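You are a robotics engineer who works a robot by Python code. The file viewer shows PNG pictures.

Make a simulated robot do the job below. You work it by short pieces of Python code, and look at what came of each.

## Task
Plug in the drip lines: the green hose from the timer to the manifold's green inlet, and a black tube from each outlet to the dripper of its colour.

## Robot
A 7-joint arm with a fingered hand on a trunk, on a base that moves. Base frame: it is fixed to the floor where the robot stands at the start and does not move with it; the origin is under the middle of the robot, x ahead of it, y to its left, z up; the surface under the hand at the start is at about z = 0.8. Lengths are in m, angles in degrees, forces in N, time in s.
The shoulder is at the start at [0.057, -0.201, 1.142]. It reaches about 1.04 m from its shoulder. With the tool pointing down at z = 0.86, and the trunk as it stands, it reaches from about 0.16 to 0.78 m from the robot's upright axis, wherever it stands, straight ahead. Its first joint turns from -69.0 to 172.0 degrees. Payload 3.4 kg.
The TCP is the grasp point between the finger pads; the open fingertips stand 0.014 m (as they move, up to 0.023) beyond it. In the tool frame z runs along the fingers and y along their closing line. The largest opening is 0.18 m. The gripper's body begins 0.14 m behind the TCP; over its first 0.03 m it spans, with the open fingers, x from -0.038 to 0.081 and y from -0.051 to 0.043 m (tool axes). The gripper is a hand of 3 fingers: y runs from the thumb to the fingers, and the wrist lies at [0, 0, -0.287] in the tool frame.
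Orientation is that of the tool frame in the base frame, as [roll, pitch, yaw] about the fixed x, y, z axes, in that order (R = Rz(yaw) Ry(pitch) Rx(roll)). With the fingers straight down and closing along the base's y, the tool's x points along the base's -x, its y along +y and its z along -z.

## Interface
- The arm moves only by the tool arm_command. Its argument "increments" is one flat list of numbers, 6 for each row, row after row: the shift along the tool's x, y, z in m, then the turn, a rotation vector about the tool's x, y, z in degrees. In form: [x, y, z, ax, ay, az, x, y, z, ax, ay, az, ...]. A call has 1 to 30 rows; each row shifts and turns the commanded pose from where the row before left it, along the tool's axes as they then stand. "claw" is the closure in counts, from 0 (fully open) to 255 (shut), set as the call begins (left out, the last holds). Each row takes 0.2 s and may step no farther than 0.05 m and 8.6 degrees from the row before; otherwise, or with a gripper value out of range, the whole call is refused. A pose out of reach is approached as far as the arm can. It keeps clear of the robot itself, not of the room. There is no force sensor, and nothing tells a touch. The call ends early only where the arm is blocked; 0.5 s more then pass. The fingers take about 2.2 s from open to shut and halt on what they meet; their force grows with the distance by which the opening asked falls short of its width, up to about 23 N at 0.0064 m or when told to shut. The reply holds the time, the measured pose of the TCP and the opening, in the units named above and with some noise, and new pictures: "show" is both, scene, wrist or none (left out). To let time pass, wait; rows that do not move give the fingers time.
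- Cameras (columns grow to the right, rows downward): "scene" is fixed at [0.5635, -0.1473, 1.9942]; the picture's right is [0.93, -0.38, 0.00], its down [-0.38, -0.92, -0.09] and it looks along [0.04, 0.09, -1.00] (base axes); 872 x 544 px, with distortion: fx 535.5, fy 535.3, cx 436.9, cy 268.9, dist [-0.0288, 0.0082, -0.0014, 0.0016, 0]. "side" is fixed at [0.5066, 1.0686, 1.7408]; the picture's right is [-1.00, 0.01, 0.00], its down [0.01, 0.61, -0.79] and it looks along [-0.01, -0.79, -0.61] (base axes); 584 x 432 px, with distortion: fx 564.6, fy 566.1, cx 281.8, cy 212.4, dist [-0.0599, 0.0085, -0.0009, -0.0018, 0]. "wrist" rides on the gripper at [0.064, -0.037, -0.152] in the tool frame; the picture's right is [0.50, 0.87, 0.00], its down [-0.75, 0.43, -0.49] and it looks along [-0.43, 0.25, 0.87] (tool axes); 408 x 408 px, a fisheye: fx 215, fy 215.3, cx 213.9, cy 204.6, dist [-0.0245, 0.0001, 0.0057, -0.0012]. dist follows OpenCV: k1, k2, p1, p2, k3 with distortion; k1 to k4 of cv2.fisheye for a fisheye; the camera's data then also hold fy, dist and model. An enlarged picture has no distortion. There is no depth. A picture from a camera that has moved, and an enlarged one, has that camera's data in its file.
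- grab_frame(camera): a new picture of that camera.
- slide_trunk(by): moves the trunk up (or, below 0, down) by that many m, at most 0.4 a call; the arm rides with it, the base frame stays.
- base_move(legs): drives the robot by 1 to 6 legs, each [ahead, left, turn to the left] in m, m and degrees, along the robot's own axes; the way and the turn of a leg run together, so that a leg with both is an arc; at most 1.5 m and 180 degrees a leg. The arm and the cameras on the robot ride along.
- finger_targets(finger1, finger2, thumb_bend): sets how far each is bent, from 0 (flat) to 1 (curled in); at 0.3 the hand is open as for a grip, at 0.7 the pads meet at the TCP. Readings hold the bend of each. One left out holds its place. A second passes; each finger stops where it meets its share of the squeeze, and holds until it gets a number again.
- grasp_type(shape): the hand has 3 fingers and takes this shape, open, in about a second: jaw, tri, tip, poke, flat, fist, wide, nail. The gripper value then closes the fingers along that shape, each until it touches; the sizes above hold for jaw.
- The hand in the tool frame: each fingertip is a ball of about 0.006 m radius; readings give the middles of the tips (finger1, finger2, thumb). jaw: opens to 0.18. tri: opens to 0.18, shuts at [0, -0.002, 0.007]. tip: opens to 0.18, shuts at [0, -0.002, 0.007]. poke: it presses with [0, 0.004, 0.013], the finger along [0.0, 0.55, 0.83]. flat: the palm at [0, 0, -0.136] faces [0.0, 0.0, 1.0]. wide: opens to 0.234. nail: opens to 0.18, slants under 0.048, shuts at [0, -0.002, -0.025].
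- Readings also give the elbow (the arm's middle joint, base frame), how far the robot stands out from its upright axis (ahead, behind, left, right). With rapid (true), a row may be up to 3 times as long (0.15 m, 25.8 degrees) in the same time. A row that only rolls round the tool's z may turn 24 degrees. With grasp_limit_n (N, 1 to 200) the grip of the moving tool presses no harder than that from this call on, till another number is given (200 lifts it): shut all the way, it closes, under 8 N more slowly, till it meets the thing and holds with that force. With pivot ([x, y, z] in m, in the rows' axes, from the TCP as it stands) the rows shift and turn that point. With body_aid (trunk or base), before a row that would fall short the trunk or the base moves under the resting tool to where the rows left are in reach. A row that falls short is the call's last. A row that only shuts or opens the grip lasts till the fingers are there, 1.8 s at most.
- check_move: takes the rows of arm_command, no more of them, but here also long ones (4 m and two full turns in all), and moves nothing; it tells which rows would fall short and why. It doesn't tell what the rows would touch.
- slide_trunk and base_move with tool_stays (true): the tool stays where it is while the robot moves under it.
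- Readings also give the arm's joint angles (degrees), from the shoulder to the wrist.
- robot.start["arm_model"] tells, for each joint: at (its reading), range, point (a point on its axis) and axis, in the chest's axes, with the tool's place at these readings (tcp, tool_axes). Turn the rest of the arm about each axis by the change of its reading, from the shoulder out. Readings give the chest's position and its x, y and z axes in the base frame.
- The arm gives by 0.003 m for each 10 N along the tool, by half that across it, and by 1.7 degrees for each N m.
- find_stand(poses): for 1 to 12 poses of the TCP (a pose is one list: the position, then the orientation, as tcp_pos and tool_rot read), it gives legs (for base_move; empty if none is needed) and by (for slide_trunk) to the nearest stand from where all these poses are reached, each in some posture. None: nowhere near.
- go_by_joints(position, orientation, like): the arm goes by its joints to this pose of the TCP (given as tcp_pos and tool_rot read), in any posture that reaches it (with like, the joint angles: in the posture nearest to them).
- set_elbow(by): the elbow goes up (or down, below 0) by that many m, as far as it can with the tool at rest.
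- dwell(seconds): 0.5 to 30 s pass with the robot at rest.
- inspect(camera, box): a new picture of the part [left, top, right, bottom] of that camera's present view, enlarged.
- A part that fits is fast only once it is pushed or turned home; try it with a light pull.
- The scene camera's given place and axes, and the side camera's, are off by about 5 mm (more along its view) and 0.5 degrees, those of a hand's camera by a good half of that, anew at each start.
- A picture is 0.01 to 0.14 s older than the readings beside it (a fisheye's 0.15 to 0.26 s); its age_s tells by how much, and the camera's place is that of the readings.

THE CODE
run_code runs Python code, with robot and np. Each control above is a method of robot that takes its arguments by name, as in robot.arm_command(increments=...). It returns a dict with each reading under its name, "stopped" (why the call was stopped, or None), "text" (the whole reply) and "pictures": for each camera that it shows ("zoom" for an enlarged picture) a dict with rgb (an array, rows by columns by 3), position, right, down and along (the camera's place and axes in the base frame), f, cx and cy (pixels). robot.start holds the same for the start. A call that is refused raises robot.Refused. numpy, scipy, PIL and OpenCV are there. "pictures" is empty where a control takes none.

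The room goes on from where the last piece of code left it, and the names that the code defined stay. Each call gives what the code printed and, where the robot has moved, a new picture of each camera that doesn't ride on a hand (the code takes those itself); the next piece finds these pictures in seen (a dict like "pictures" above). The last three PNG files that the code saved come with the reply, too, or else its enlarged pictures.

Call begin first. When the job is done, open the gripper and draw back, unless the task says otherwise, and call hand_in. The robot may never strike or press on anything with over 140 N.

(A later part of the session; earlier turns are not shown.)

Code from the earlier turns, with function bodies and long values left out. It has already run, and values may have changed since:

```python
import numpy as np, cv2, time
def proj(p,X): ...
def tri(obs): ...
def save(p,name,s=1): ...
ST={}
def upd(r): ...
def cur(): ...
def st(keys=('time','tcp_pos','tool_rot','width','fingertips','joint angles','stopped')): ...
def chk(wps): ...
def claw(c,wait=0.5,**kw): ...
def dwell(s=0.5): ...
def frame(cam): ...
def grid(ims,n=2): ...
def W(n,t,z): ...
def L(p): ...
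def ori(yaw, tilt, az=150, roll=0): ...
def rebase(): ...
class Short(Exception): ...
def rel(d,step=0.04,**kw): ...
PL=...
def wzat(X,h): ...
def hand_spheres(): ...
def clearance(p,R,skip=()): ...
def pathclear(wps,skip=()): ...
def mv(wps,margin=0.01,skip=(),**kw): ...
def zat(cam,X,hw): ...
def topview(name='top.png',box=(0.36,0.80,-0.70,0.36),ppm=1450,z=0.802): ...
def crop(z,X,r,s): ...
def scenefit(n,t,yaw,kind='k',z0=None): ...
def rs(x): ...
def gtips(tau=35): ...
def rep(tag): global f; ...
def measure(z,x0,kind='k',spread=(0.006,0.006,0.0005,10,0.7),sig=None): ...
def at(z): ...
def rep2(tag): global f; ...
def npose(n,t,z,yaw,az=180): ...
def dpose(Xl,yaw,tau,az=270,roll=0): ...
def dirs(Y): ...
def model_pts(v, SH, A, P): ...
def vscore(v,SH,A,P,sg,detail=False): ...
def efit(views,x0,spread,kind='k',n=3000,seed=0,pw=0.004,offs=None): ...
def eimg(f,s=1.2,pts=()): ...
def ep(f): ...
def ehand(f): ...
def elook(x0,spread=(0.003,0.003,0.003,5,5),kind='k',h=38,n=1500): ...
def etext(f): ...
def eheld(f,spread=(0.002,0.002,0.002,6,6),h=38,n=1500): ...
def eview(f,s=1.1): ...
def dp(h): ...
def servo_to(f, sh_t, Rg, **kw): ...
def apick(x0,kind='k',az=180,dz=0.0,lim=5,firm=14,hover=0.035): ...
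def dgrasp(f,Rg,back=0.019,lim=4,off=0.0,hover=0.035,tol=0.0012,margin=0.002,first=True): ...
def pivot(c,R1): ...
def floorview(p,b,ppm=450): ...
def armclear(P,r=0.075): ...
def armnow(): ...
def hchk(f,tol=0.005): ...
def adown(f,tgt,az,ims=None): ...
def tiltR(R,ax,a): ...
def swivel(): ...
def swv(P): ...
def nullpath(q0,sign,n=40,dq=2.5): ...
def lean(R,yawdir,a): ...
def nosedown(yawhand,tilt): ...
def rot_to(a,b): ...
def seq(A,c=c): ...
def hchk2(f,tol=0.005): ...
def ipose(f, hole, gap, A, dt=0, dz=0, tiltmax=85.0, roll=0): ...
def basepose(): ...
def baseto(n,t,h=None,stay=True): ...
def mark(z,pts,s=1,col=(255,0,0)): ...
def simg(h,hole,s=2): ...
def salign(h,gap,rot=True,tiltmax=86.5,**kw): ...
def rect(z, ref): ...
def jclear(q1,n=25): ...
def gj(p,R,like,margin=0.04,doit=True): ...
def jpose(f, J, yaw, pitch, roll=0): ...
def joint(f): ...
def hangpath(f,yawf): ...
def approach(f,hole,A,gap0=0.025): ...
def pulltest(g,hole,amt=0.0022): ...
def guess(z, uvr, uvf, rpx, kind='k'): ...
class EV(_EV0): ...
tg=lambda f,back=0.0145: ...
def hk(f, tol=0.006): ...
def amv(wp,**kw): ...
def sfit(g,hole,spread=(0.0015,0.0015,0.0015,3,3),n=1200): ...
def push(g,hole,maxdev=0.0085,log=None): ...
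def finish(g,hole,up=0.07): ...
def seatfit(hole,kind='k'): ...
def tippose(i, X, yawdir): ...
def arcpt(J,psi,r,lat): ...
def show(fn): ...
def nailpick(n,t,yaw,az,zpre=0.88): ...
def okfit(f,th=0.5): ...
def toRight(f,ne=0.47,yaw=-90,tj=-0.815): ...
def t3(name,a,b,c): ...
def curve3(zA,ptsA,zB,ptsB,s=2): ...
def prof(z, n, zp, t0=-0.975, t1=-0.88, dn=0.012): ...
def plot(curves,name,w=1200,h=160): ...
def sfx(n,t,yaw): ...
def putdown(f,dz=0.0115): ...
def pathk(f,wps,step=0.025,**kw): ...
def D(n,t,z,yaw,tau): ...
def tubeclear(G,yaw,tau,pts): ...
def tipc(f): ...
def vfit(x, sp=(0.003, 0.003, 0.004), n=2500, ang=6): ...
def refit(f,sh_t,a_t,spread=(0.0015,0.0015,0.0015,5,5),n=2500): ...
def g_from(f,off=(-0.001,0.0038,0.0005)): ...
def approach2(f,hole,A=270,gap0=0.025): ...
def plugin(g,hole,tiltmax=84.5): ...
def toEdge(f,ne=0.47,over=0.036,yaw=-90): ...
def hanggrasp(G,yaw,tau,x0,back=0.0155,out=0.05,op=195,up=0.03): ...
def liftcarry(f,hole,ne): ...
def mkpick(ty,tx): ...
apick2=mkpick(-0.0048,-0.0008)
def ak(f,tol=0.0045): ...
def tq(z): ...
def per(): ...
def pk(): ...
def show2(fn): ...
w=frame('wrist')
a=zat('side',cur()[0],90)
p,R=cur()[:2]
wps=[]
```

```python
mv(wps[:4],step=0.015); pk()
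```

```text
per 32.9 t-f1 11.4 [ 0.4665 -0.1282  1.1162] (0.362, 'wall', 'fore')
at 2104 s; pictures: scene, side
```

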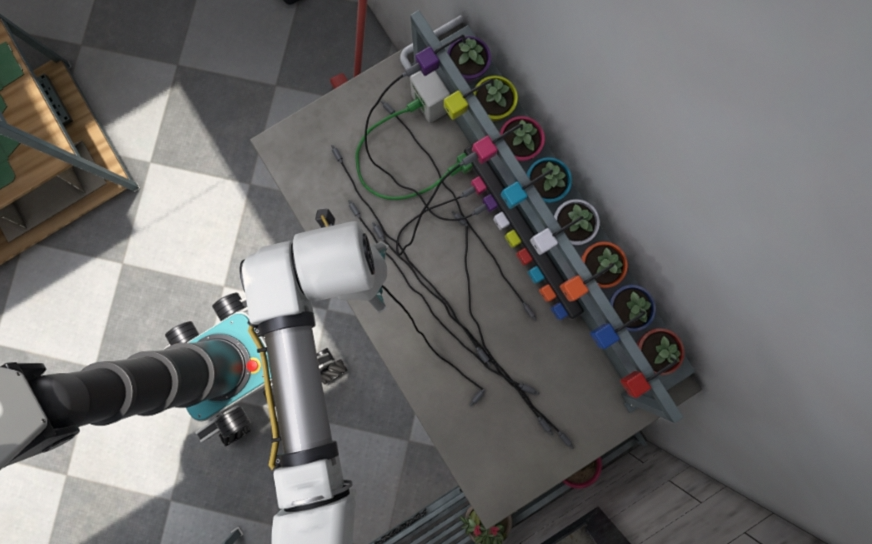

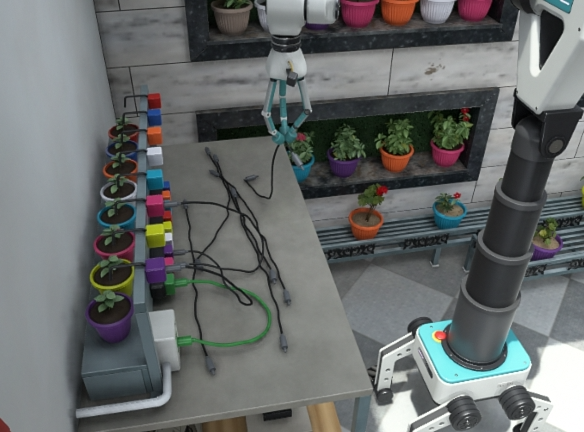

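```python
mv(wps[4:7],step=0.015); pk()
mv([(W(0.452,0.085,0.845),ori(50,0,0)),(W(0.45,0.13,0.826),ori(50,0,0))],step=0.012); pk()
```

```text
per 30.3 t-f1 11.4 [0.4583 0.0281 0.9141] (0.254, 'drip1', 'fore')
  per 30.3 t-f1 11.4 [0.4499 0.1306 0.826 ] (0.232, 'drip0', 'fore')
at 2112 s; pictures: scene, side
```

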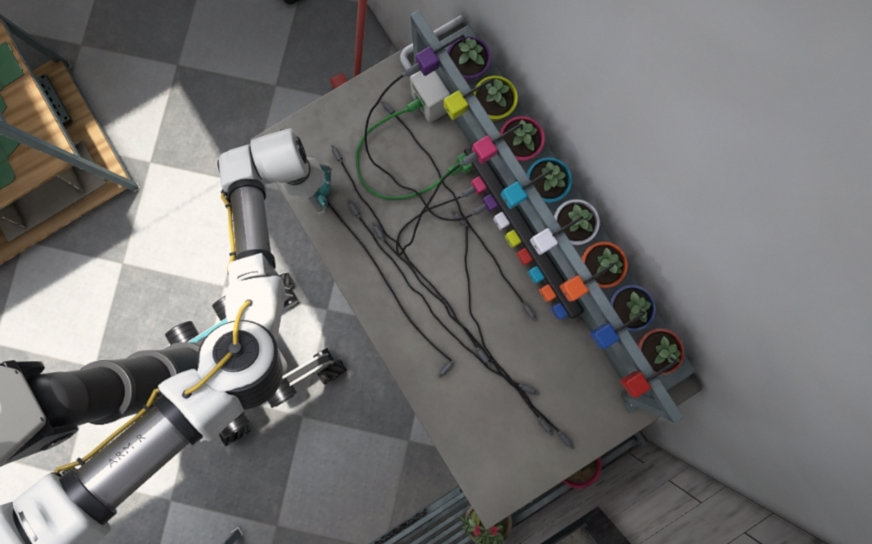

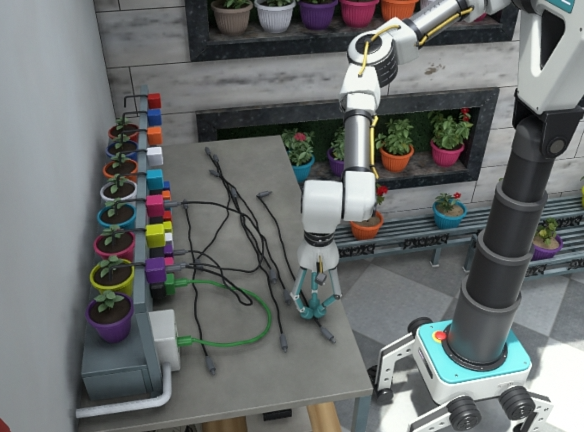

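```python
mv([(W(0.468,0.135,0.816),ori(45,0,0))],step=0.008,margin=0.001); pk()
claw(215,1.0,grasp_limit_n=200)
rel((0,0,0.10),step=0.02)
print(st())
```

```text
per 30.3 t-f1 11.4 [0.4666 0.1352 0.8175] (0.211, 'drip0', 'fore')
{'time': 2116.9, 'tcp_pos': [0.4378, 0.2126, 0.9166], 'tool_rot': [-180.0, 0.0, 54.8], 'width': 0.0293, 'fingertips': [[0.0174, 0.0105, 0.0068], [-0.0187, 0.0105, 0.0067], [0.0003, -0.0206, 0.0075]], 'joint angles': [73.6, -2.8, -102.4, 69.8, 77.9, -73.9, 121.4], 'stopped': None}
None
at 2117 s; pictures: scene, side
```

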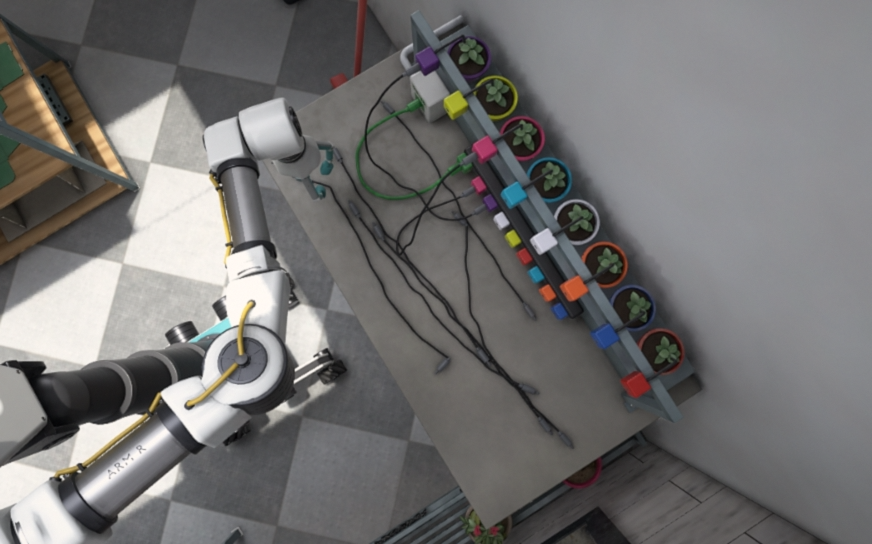

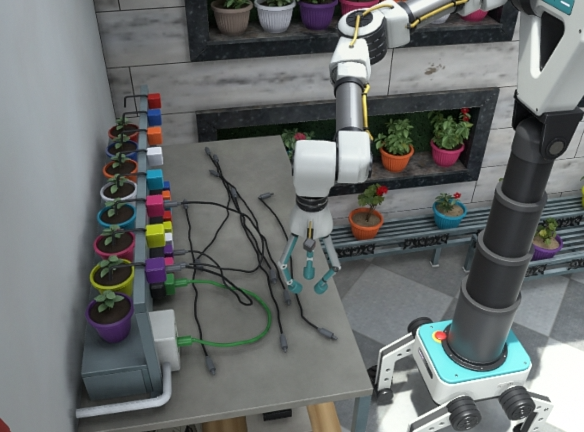

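```python
print(ST.keys())
print(ST.get('chest'))
r=robot.slide_trunk(by=-0.14,tool_stays=True); upd(r); rebase()
print(r['text'][:900])
```

```text
dict_keys(['time', 'tcp_pos', 'tool_rot', 'width', 'bend', 'fingertips', 'joint angles', 'elbow', 'chest position', 'chest axes', 'robot x, y, heading', 'trunk travel left (down, up)', 'shape', 'stands out', 'stopped', 'text'])
None
time: 2119.6
tcp_pos: [0.4378, 0.2125, 0.9169]
tool_rot: [-180.0, 0.0, 54.8]
width: 0.0293
shape: jaw
bend: [0.64, 0.64, 0.63]
fingertips: [[0.0174, 0.0105, 0.0068], [-0.0187, 0.0105, 0.0067], [0.0003, -0.0206, 0.0075]]
joint angles: [85.3, 1.2, -95.5, 81.5, 85.0, -83.7, 126.1]
elbow: [0.3423, -0.1426, 1.2489]
trunk travel left (down, up): [-0.394, 0.148]
robot x, y, heading: [-0.0911, -0.0373, 9.9]
stands out: [0.636, 0.284, 0.268, 0.265]
chest position: [-0.082, -0.0378, 1.2896]
chest axes: [[0.9845, 0.1741, -0.0197], [-0.1741, 0.9847, 0.0014], [0.0196, 0.0021, 0.9998]]
at 2120 s; pictures: scene, side
```

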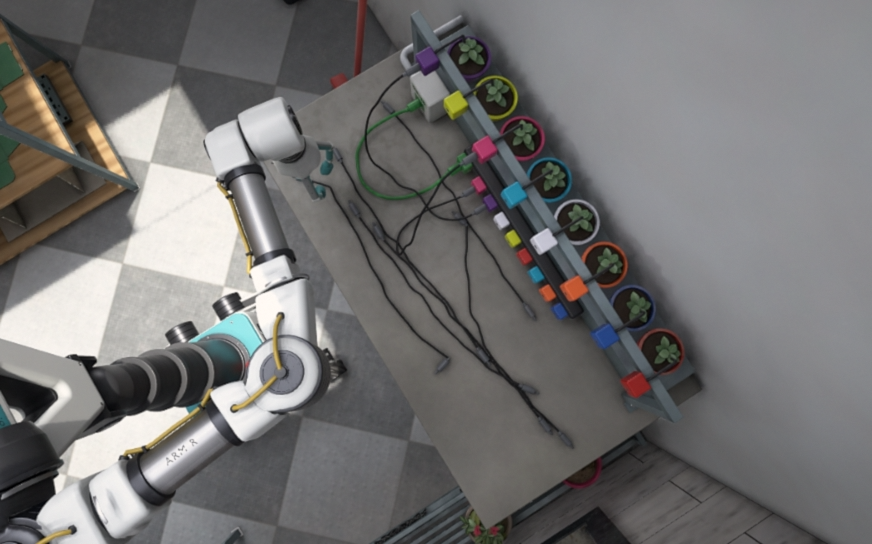

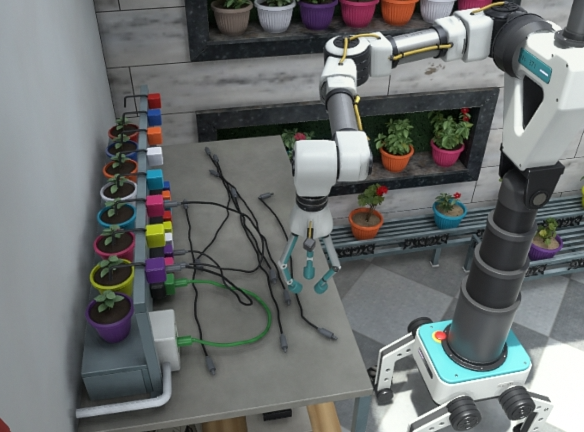

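```python
amv((W(0.40,0.10,0.98),ori(45,0,0)),step=0.04)
amv((W(0.30,-0.05,0.98),ori(65,0,0)),step=0.04)
topview('top.png')
print(st(('joint angles',)))
```

```text
{'joint angles': [90.6, 34.7, -93.4, 134.9, 86.9, -88.0, 125.8]}
None
at 2122 s; pictures: scene, side, top.png
```

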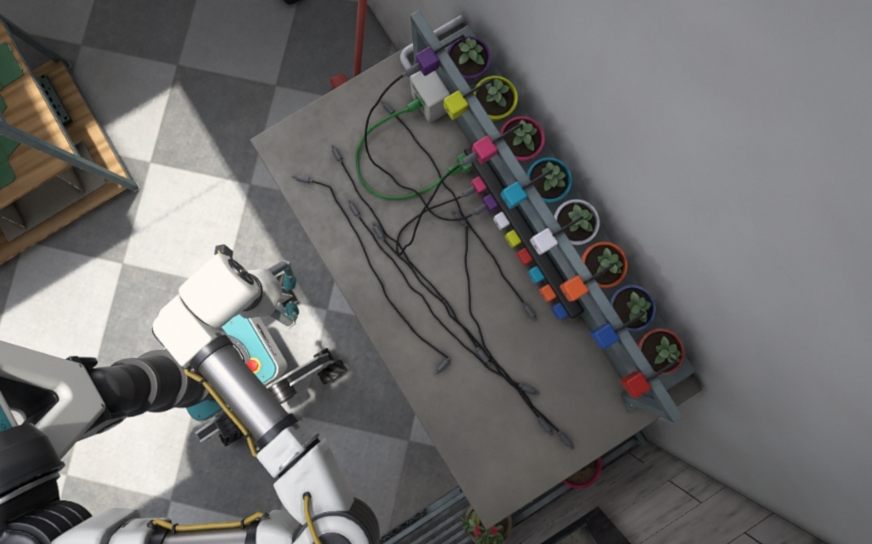

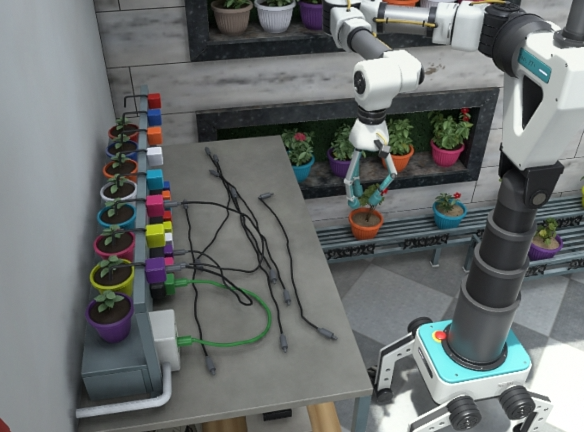

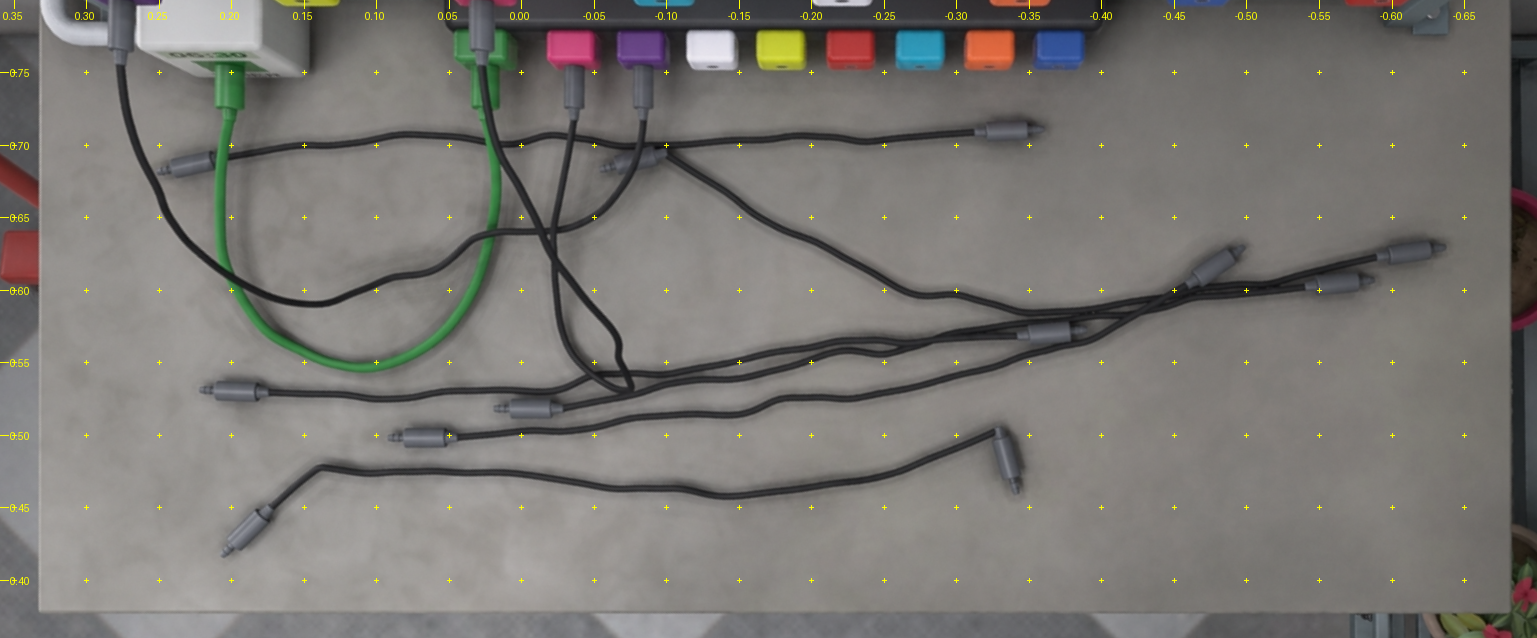

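```python
amv((W(0.42,-0.25,0.98),ori(30,0,0)),step=0.04)
baseto(0.02,-0.24,0,stay=True)
print(st(('joint angles','elbow')))
f=nailpick(0.483,-0.336,-162,180)
print(etext(f)); print(st(('joint angles',)))
```

```text
base [ 0.019 -0.235 -0.113] None tool moved [-0.      0.0041 -0.0001]
{'joint angles': [89.7, 31.1, -92.7, 132.2, 87.0, -88.6, 161.2], 'elbow': [0.4848, -0.535, 1.2823]}
None
 tool: sh [-12.2  -4.4  10.4] a [-0.999 -0.05  -0.016] | x [   0.4717   -0.3382    0.8048 -164.8129    0.8683] [(0.52, 0.99, 1.0)] [-0.6 -0.6  0.4]
 tool: sh [-14.8  -3.  -18.3] a [-1.     0.004  0.005] | x [   0.4717   -0.3371    0.8042 -164.4686   -0.2616] [(0.51, 0.98, 1.0)] [-1.  -0.9 -0.5]
  down [ 0.1 -0.3 -0.5]
  shut [[0.0124, 0.0079, -0.0248], [-0.0118, 0.008, -0.0259], [-0.0001, -0.0147, -0.0251]] [ 0.  -0.3 -0.6]
 tool: sh [-18.6  -5.3 -22.3] a [-0.993 -0.118 -0.029] | x [   0.4697   -0.3353    0.8154 -171.4689    1.8528] [(0.51, 0.81, 0.64)] [ 0.5 -1.1  0.4]
  held [[0.0112, 0.0072, -0.0262], [-0.0104, 0.0064, -0.0261], [0.0006, -0.0143, -0.0262]]
 tool: sh [-18.6  -5.3 -22.3] a [-0.993 -0.118 -0.029] | x [   0.4697   -0.3353    0.8154 -171.4689    1.8528] [(0.51, 0.81, 0.64)] [ 0.5 -1.1  0.4]
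None
{'joint angles': [73.5, 39.3, -103.3, 116.4, 66.3, -75.2, 156.4]}
None
at 2143 s; pictures: scene, side, pick.png
```

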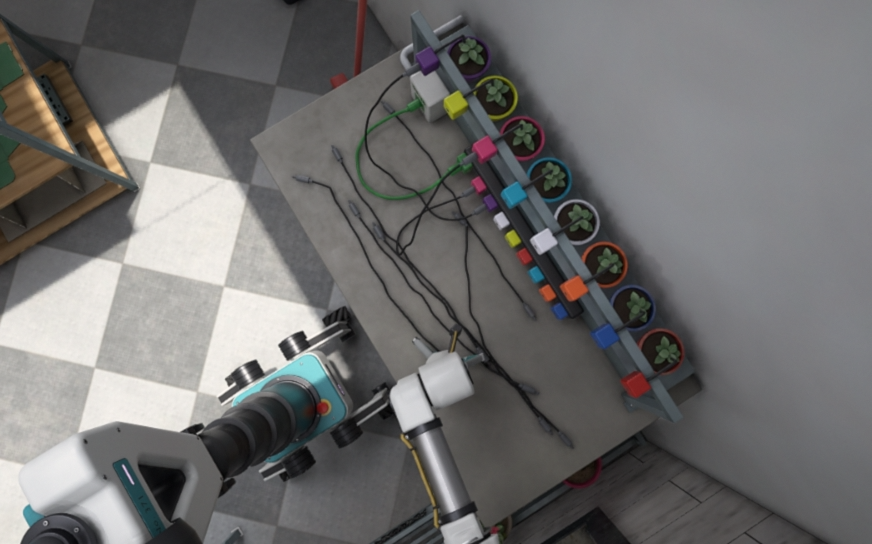

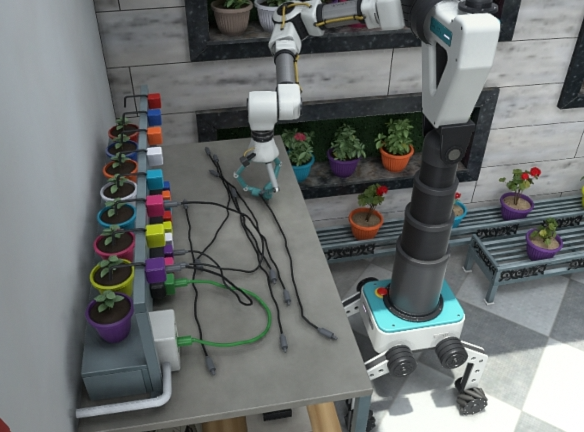

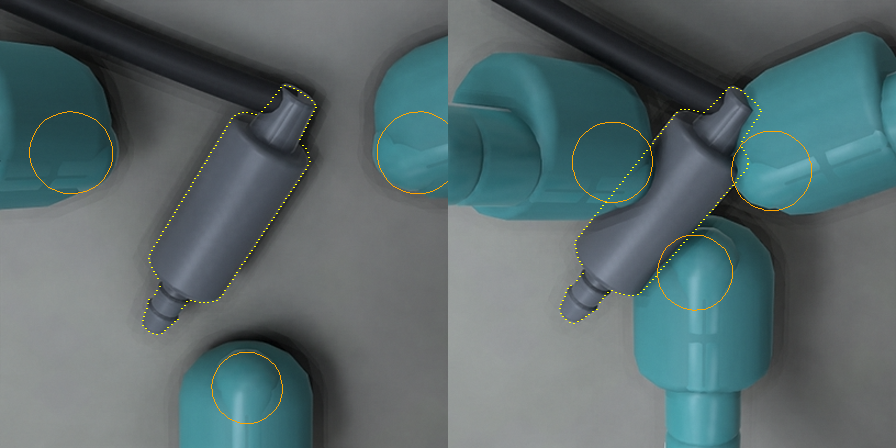

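```python
f=toEdge(f,0.47,over=0.036)
print(st(('joint angles','fingertips')))
```

```text
tool: sh [-21.2  -7.2 -20.2] a [-0.966 -0.26   0.004] | x [  0.4853  -0.514    0.8181 -98.5205  -1.8205] [(0.41, 0.77, 0.58)] [-0.1 -1.2 -1.4]
Traceback (most recent call last):
  File "code300", line 1, in <module>
    f=toEdge(f,0.47,over=0.036)
  File "code265", line 6, in toEdge
    amv(jpose(f,np.array([(ne+J0[0])/2,(J0[1]-0.62)/2,z0]),yaw,0),step=0.025,margin=0.004); hchk(f,0.007)
                                                                                            ~~~~^^^^^^^^^
  File "code103", line 4, in hchk
    if f['q'][0][0]<0.42 or np.linalg.norm(f['sh_t']-s0)>tol: save(eview(f,1.5),'bad.png'); save(frame('wrist'),'b.png',2); raise Short('grip changed')
                                                                                                                            ^^^^^^^^^^^^^^^^^^^^^^^^^^^
Short: grip changed
at 2147 s; pictures: scene, side, bad.png, b.png
```

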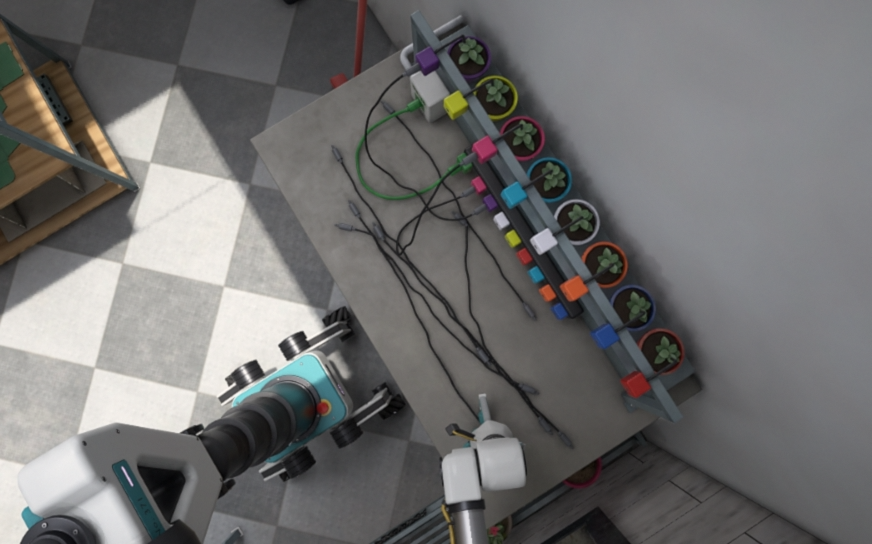

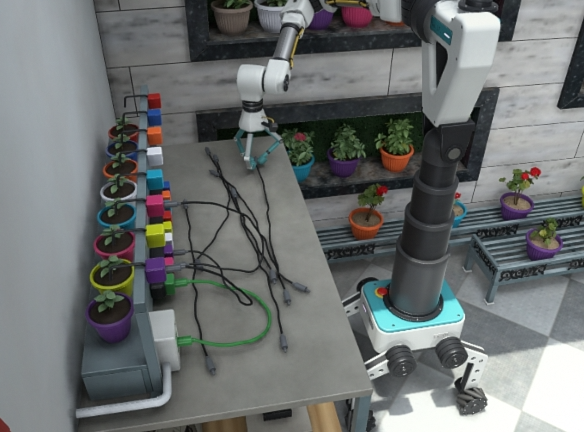

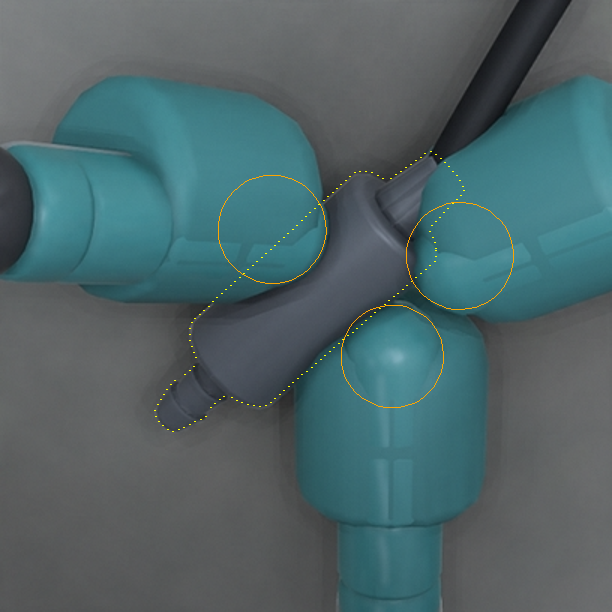

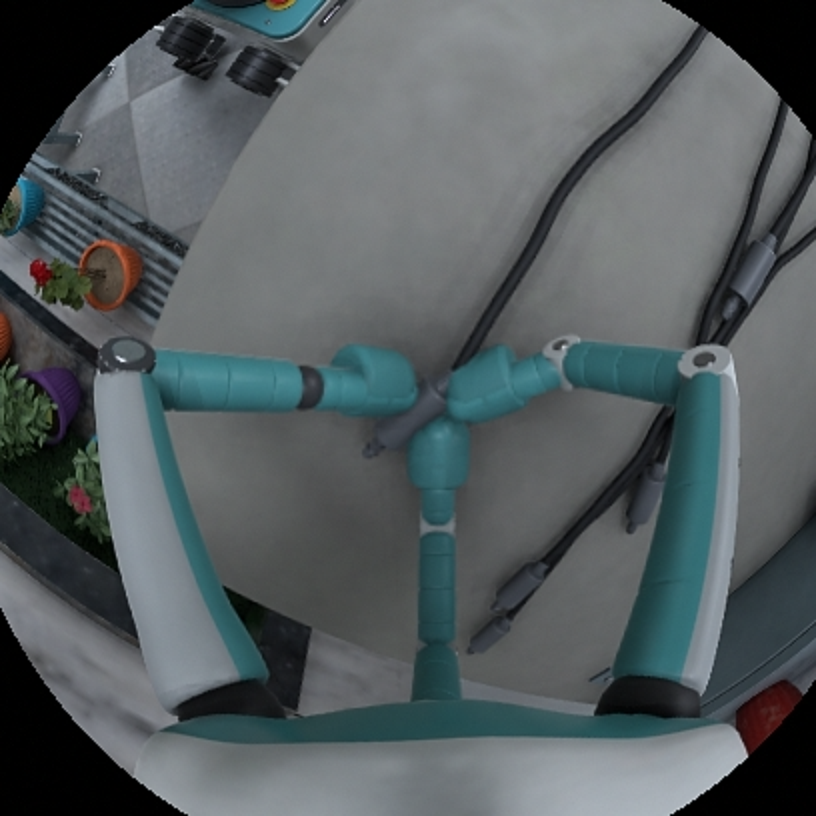

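```python
f=eheld(f); print(etext(f))
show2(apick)
dz=f['x'][2]-0.8035
putdown(f,dz=dz)
x0=np.array(f['x']); x0[2]=0.8025; x0[4]=0
x0[3]=-100
f,ims=apick2(x0,'k',180)
save(grid(ims,len(ims)),'pick.png')
```

```text
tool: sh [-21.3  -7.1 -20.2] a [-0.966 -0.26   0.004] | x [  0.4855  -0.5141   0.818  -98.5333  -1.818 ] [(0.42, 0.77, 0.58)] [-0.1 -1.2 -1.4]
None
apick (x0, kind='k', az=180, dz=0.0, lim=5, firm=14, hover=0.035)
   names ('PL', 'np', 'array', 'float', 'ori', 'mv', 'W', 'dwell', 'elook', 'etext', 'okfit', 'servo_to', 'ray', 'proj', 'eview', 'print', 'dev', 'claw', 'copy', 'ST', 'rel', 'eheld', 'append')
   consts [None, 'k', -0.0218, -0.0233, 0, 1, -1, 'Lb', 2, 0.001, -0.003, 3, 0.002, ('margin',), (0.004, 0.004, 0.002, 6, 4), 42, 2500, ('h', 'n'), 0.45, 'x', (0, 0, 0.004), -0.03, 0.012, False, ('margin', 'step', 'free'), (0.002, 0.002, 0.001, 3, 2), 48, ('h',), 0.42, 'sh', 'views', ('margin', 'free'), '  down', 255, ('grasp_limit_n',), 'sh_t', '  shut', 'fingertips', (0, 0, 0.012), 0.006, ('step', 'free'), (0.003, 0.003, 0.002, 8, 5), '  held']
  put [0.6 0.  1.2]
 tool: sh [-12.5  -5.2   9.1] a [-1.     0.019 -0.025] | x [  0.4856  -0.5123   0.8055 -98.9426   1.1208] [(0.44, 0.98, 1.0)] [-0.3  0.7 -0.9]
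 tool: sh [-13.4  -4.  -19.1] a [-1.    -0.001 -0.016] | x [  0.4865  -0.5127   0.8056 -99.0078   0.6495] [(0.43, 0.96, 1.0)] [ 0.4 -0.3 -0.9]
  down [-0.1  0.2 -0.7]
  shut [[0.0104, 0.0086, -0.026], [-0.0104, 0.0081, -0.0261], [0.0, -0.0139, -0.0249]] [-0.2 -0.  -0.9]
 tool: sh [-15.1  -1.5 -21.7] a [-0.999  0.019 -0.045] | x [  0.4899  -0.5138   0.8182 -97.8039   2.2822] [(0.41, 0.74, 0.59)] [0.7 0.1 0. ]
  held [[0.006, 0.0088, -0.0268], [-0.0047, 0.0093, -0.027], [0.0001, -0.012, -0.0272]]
at 2161 s; pictures: scene, side, pick.png
```

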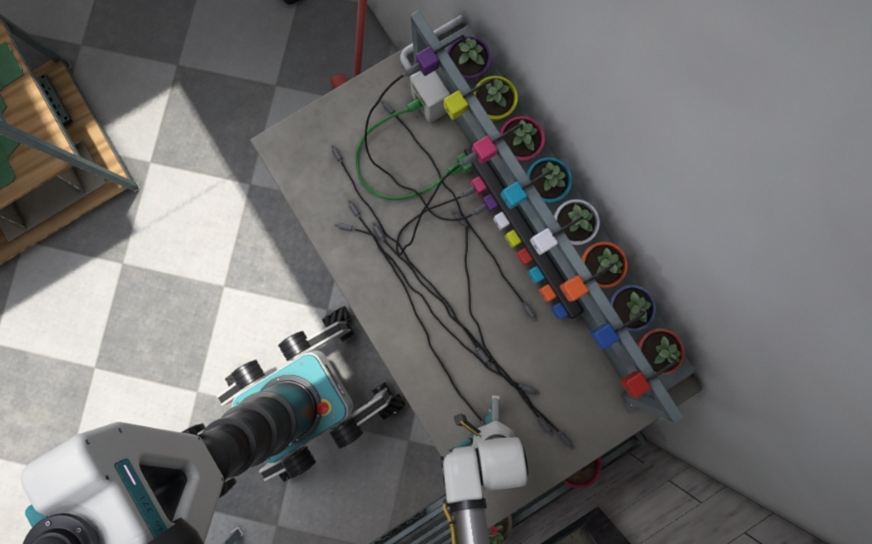

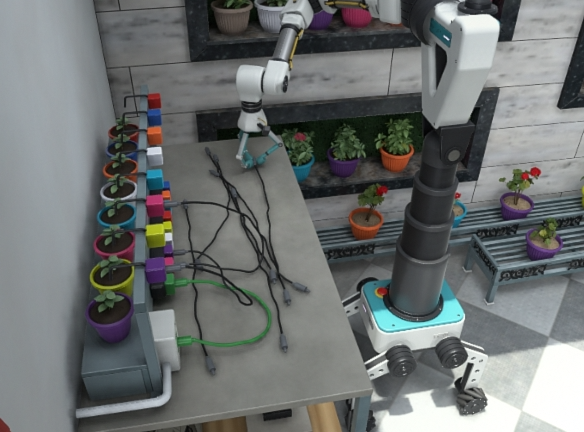

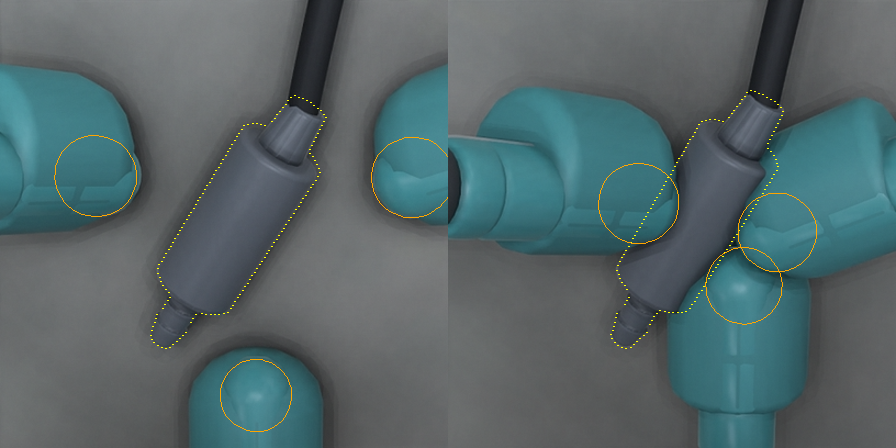

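```python
def hchk(f,tol=0.005):
    s0=f['sh_t'].copy()
    f.update(eheld(f))
    print(etext(f) or '',end='')
    if f['q'][0][0]<0.33 or np.linalg.norm(f['sh_t']-s0)>tol:
        save(eview(f,1.5),'bad.png'); raise Short('grip changed')
f=toEdge(f,0.47,over=0.036)
print(st(('joint angles','fingertips')))
save(grid([eview(f,1.2),zat('side',cur()[0],60)]),'a.png')
```

```text
tool: sh [-15.9  -1.1 -20.1] a [-0.995  0.008 -0.095] | x [  0.481   -0.5858   0.8187 -90.8346   2.9281] [(0.42, 0.74, 0.62)] [-0.9 -1.2 -0.7]
 tool: sh [-16.1  -1.2 -19.9] a [-0.994  0.002 -0.113] | x [  0.4701  -0.6947   0.8211 -90.2836   1.1202] [(0.44, 0.7, 0.62)] [0.6 1.8 0.7]
 tool: sh [-15.9  -1.5 -19.1] a [-0.996  0.004 -0.088] | x [  0.471   -0.7516   0.7837 -89.7508 -17.3302] [(0.5, 0.62, 0.56)] [ 0.8 -0.5 -0.2]
joint [ 0.4708 -0.717   0.7945] (0.075, 'rwall', 'fore')
{'joint angles': [76.7, 74.1, -107.1, 84.2, 114.9, -57.5, -3.0], 'fingertips': [[0.0048, 0.0087, -0.0283], [-0.0053, 0.0077, -0.0285], [0.0001, -0.012, -0.0272]]}
None
at 2168 s; pictures: scene, side, a.png
```

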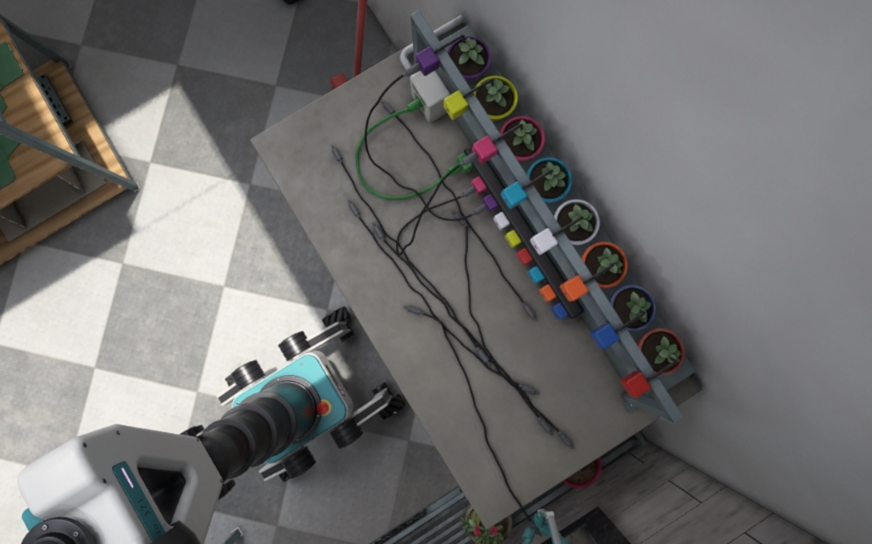

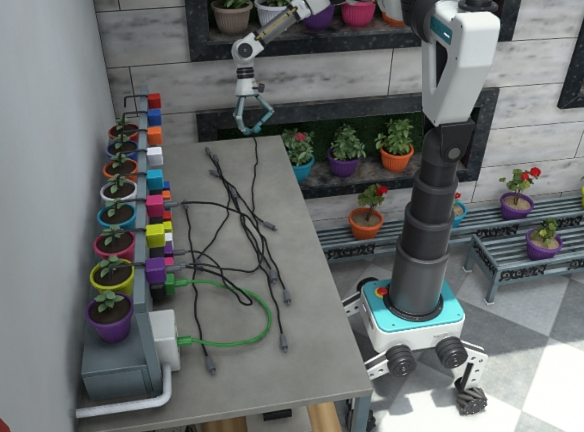

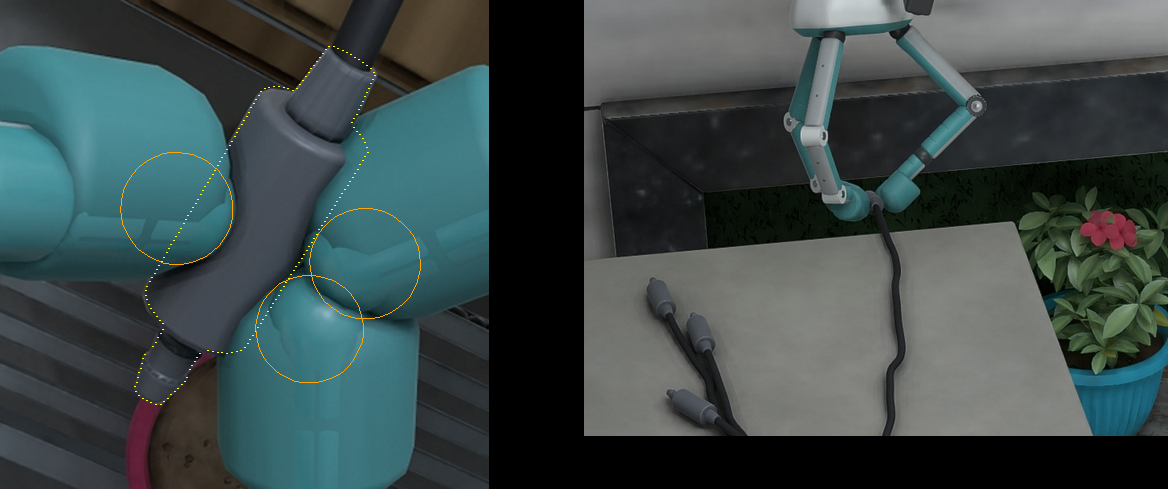

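```python
claw(208,1.2)
dwell(0.8)
rel((0,0,0.035),step=0.008)
dwell(1.0)
f=elook(np.array([0.47,-0.742,0.765,-90,-38]),(0.005,0.006,0.008,10,12),n=4000); etext(f)
save(grid([eview(f,1.2),zat('side',W(0.47,-0.72,0.79),60)]),'a.png')
```

```text
tool: sh [-25.3 -15.7  36.9] a [-0.956 -0.227  0.186] | x [   0.4548   -0.7395    0.7632 -105.5648  -32.4999] [(0.32, 0.55, 0.52)] [ 1.1 -0.9  0.4]
at 2174 s; pictures: scene, side, a.png
```

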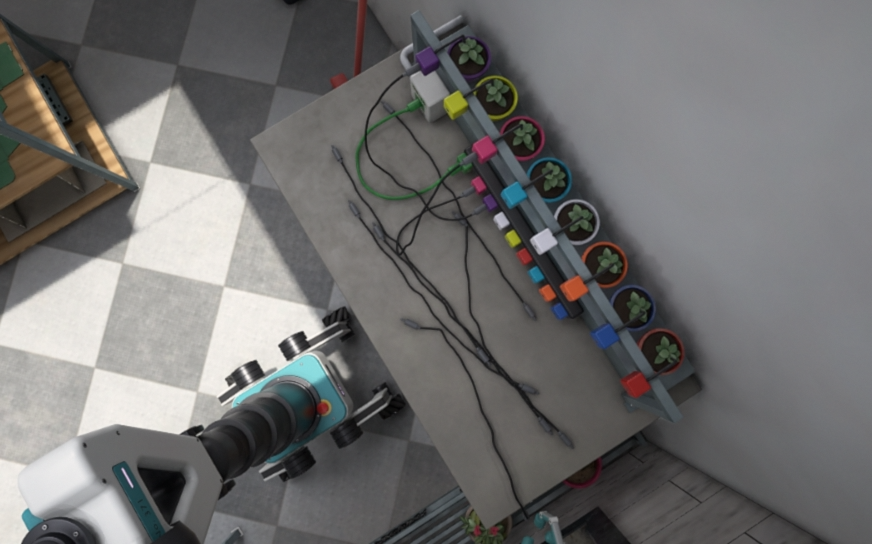

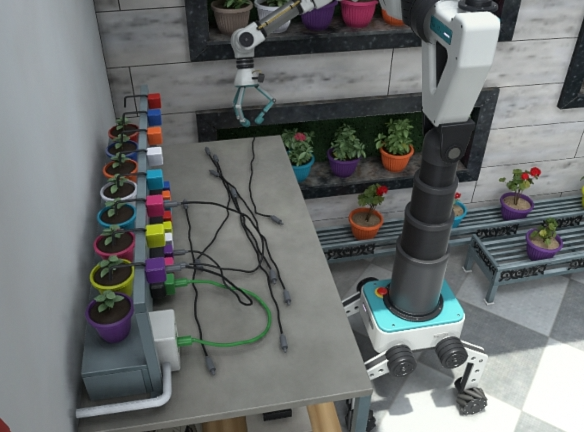

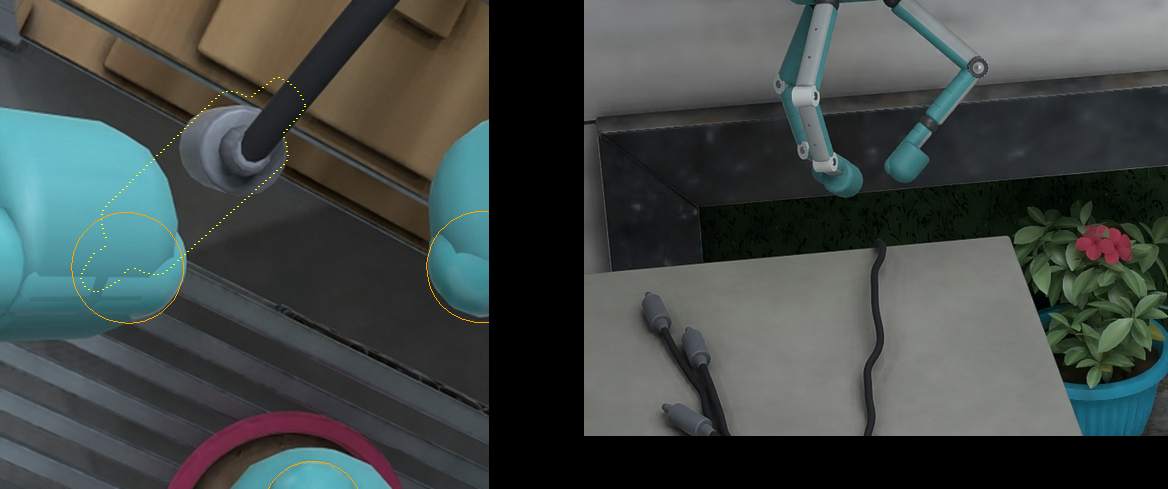

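```python
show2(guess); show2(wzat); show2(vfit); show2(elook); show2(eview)
X=W(0.458,-0.733,0.75)
w=wzat(X,40); s=zat('scene',X,35)
save(grid([w,s]),'a.png'); print(w['rgb'].shape,s['rgb'].shape)
```

```text
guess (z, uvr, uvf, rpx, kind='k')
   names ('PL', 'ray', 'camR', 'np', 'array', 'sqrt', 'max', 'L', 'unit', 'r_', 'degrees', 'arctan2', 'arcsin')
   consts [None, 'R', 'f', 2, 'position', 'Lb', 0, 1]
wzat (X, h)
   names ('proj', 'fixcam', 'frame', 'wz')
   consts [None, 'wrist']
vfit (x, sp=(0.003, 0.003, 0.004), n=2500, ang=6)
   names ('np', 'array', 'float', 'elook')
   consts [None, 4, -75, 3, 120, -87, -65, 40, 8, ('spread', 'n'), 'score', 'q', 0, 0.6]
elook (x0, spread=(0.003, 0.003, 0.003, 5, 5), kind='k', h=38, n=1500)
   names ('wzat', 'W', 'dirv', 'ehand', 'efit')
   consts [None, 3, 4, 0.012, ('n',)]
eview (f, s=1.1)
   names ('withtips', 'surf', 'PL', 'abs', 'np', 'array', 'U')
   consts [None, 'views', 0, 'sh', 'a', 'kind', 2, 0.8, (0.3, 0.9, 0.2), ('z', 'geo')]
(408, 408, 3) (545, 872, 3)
at 2174 s; pictures: a.png
```

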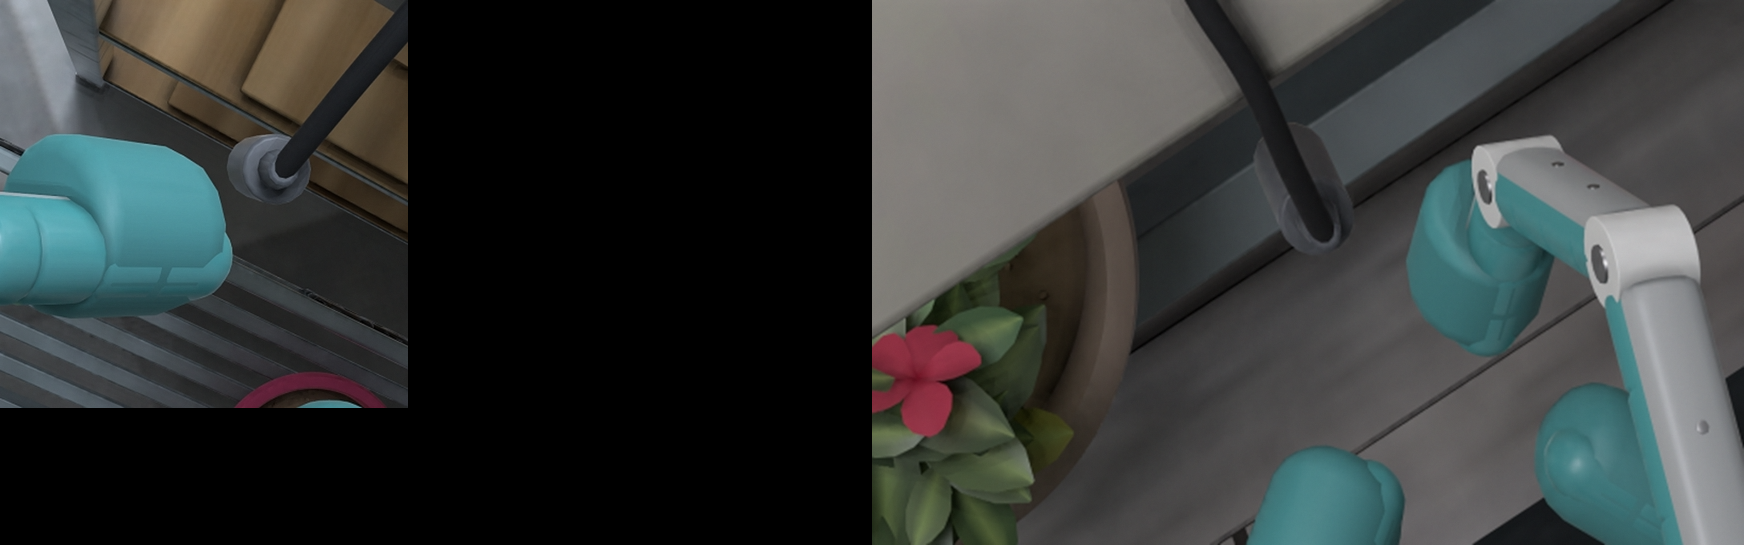

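```python
r=tri([(w,(279,171)),(s,(445,217))]); print(L(r[0]),r[1])
print(PL['k'])
rear=L(r[0])
f=vfit(np.r_[rear+np.array([0,0,-0.028]),-90,-85],sp=(0.003,0.003,0.005)); etext(f)
save(eview(f,1.2),'a.png')
```

```text
[ 0.4635 -0.7196  0.7698] [0.0001 0.0001]
{'R': 0.0069, 'Lb': 0.0289, 'Ln': 0.0116, 'rn': 0.00297, 'Lr': 0.0074, 'rr': 0.0038}
 tool: sh [-14.3  -8.   62.9] a [-0.388 -0.011  0.922] | x [   0.4625   -0.7194    0.7434 -152.9521  -89.2211] [(0.61, 0.79, 1.0)] [ 1.1 -0.9  0.4]
at 2174 s; pictures: a.png
```

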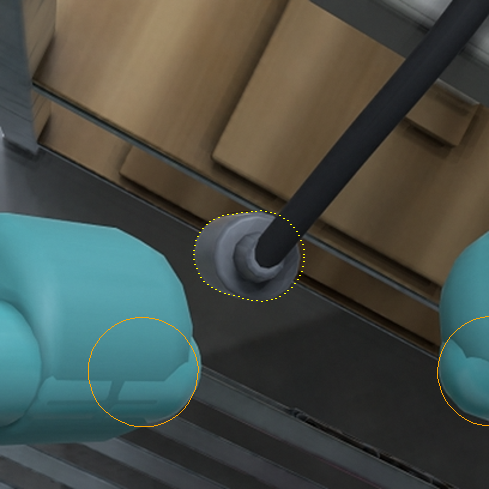

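```python
G=L(f['sh']-0.0155*f['a']); x0=np.array(f['x']); print(G)
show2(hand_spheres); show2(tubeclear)
for tau in [10,5,0,-5,-10,-15]:
    p,R=dpose(G,-88,tau)
    print(tau,clearance(p,R), np.round(L(p+R@np.array([0,0,-0.287])),3))
```

```text
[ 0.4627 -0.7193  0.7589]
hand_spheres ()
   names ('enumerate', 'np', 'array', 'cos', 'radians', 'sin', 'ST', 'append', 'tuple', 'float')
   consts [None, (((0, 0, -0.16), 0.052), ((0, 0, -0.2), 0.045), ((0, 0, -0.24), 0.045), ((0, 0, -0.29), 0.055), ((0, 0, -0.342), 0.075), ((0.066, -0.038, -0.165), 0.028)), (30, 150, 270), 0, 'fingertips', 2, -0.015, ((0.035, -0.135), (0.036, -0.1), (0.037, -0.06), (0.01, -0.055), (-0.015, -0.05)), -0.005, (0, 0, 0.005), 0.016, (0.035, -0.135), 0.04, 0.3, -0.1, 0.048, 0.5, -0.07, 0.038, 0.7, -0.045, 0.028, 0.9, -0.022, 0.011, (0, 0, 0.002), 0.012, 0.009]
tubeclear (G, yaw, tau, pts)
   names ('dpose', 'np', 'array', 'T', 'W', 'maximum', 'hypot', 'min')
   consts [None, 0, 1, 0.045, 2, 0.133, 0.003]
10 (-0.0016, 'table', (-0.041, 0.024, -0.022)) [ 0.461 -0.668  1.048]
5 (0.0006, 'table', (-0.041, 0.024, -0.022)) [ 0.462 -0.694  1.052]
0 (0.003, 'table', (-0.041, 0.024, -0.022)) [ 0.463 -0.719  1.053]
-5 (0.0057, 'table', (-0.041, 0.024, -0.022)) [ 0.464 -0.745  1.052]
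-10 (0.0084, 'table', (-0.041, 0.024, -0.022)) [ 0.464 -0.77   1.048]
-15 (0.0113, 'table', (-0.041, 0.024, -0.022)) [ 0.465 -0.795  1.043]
at 2174 s; pictures: none, as the robot has not moved
```

```python
rel((0,-0.01,0.03),step=0.02)
f=hanggrasp(G,-88,-6,x0,out=0.04,op=204)
print(st(('joint angles','fingertips')))
```

```text
tool: sh [-1.4 35.8 60.3] a [ 0.016 -0.107  0.994] | x [   0.4641   -0.7202    0.7391 -163.4403  -89.0269] [(0.6, 0.83, 0.72)] [-0.3 -2.   0.7]
 tool: sh [ 0.6 -4.1 41.3] a [ 0.015 -0.104  0.994] | x [   0.4647   -0.7197    0.7386 -172.2616  -89.1015] [(0.71, 0.72, 1.0)] [ 0.  -0.6 -1.3]
 tool: sh [ 1.1 -4.4 21.7] a [ 0.006 -0.102  0.995] | x [  0.4633  -0.7203   0.7396 171.5482 -89.5949] [(0.72, 0.64, 1.0)] [ 0.8  0.3 -0.2]
 tool: sh [-0.8  4.1 21. ] a [-0.042  0.104  0.994] | x [  0.4649  -0.712    0.7412  80.5297 -77.877 ] [(0.49, 0.48, 0.55)] [ 0.7  0.2 -0.2]
[[0.01, 0.0066, 0.0067], [-0.0107, 0.0066, 0.0076], [0.0002, -0.0088, 0.0059]]
 tool: sh [-1.4  3.4 20.5] a [-0.069  0.041  0.997] | x [  0.4655  -0.7127   0.7416  66.4404 -80.8394] [(0.48, 0.5, 0.48)] [ 0.7  0.2 -0.2]
[[0.0086, 0.0064, 0.0062], [-0.011, 0.0057, 0.0064], [0.0003, -0.0078, 0.0061]]
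{'joint angles': [76.7, 75.5, -110.0, 101.1, 84.5, -55.3, -65.8], 'fingertips': [[0.0086, 0.0064, 0.0062], [-0.011, 0.0057, 0.0064], [0.0003, -0.0078, 0.0061]]}
None
at 2192 s; pictures: scene, side, hg.png
```

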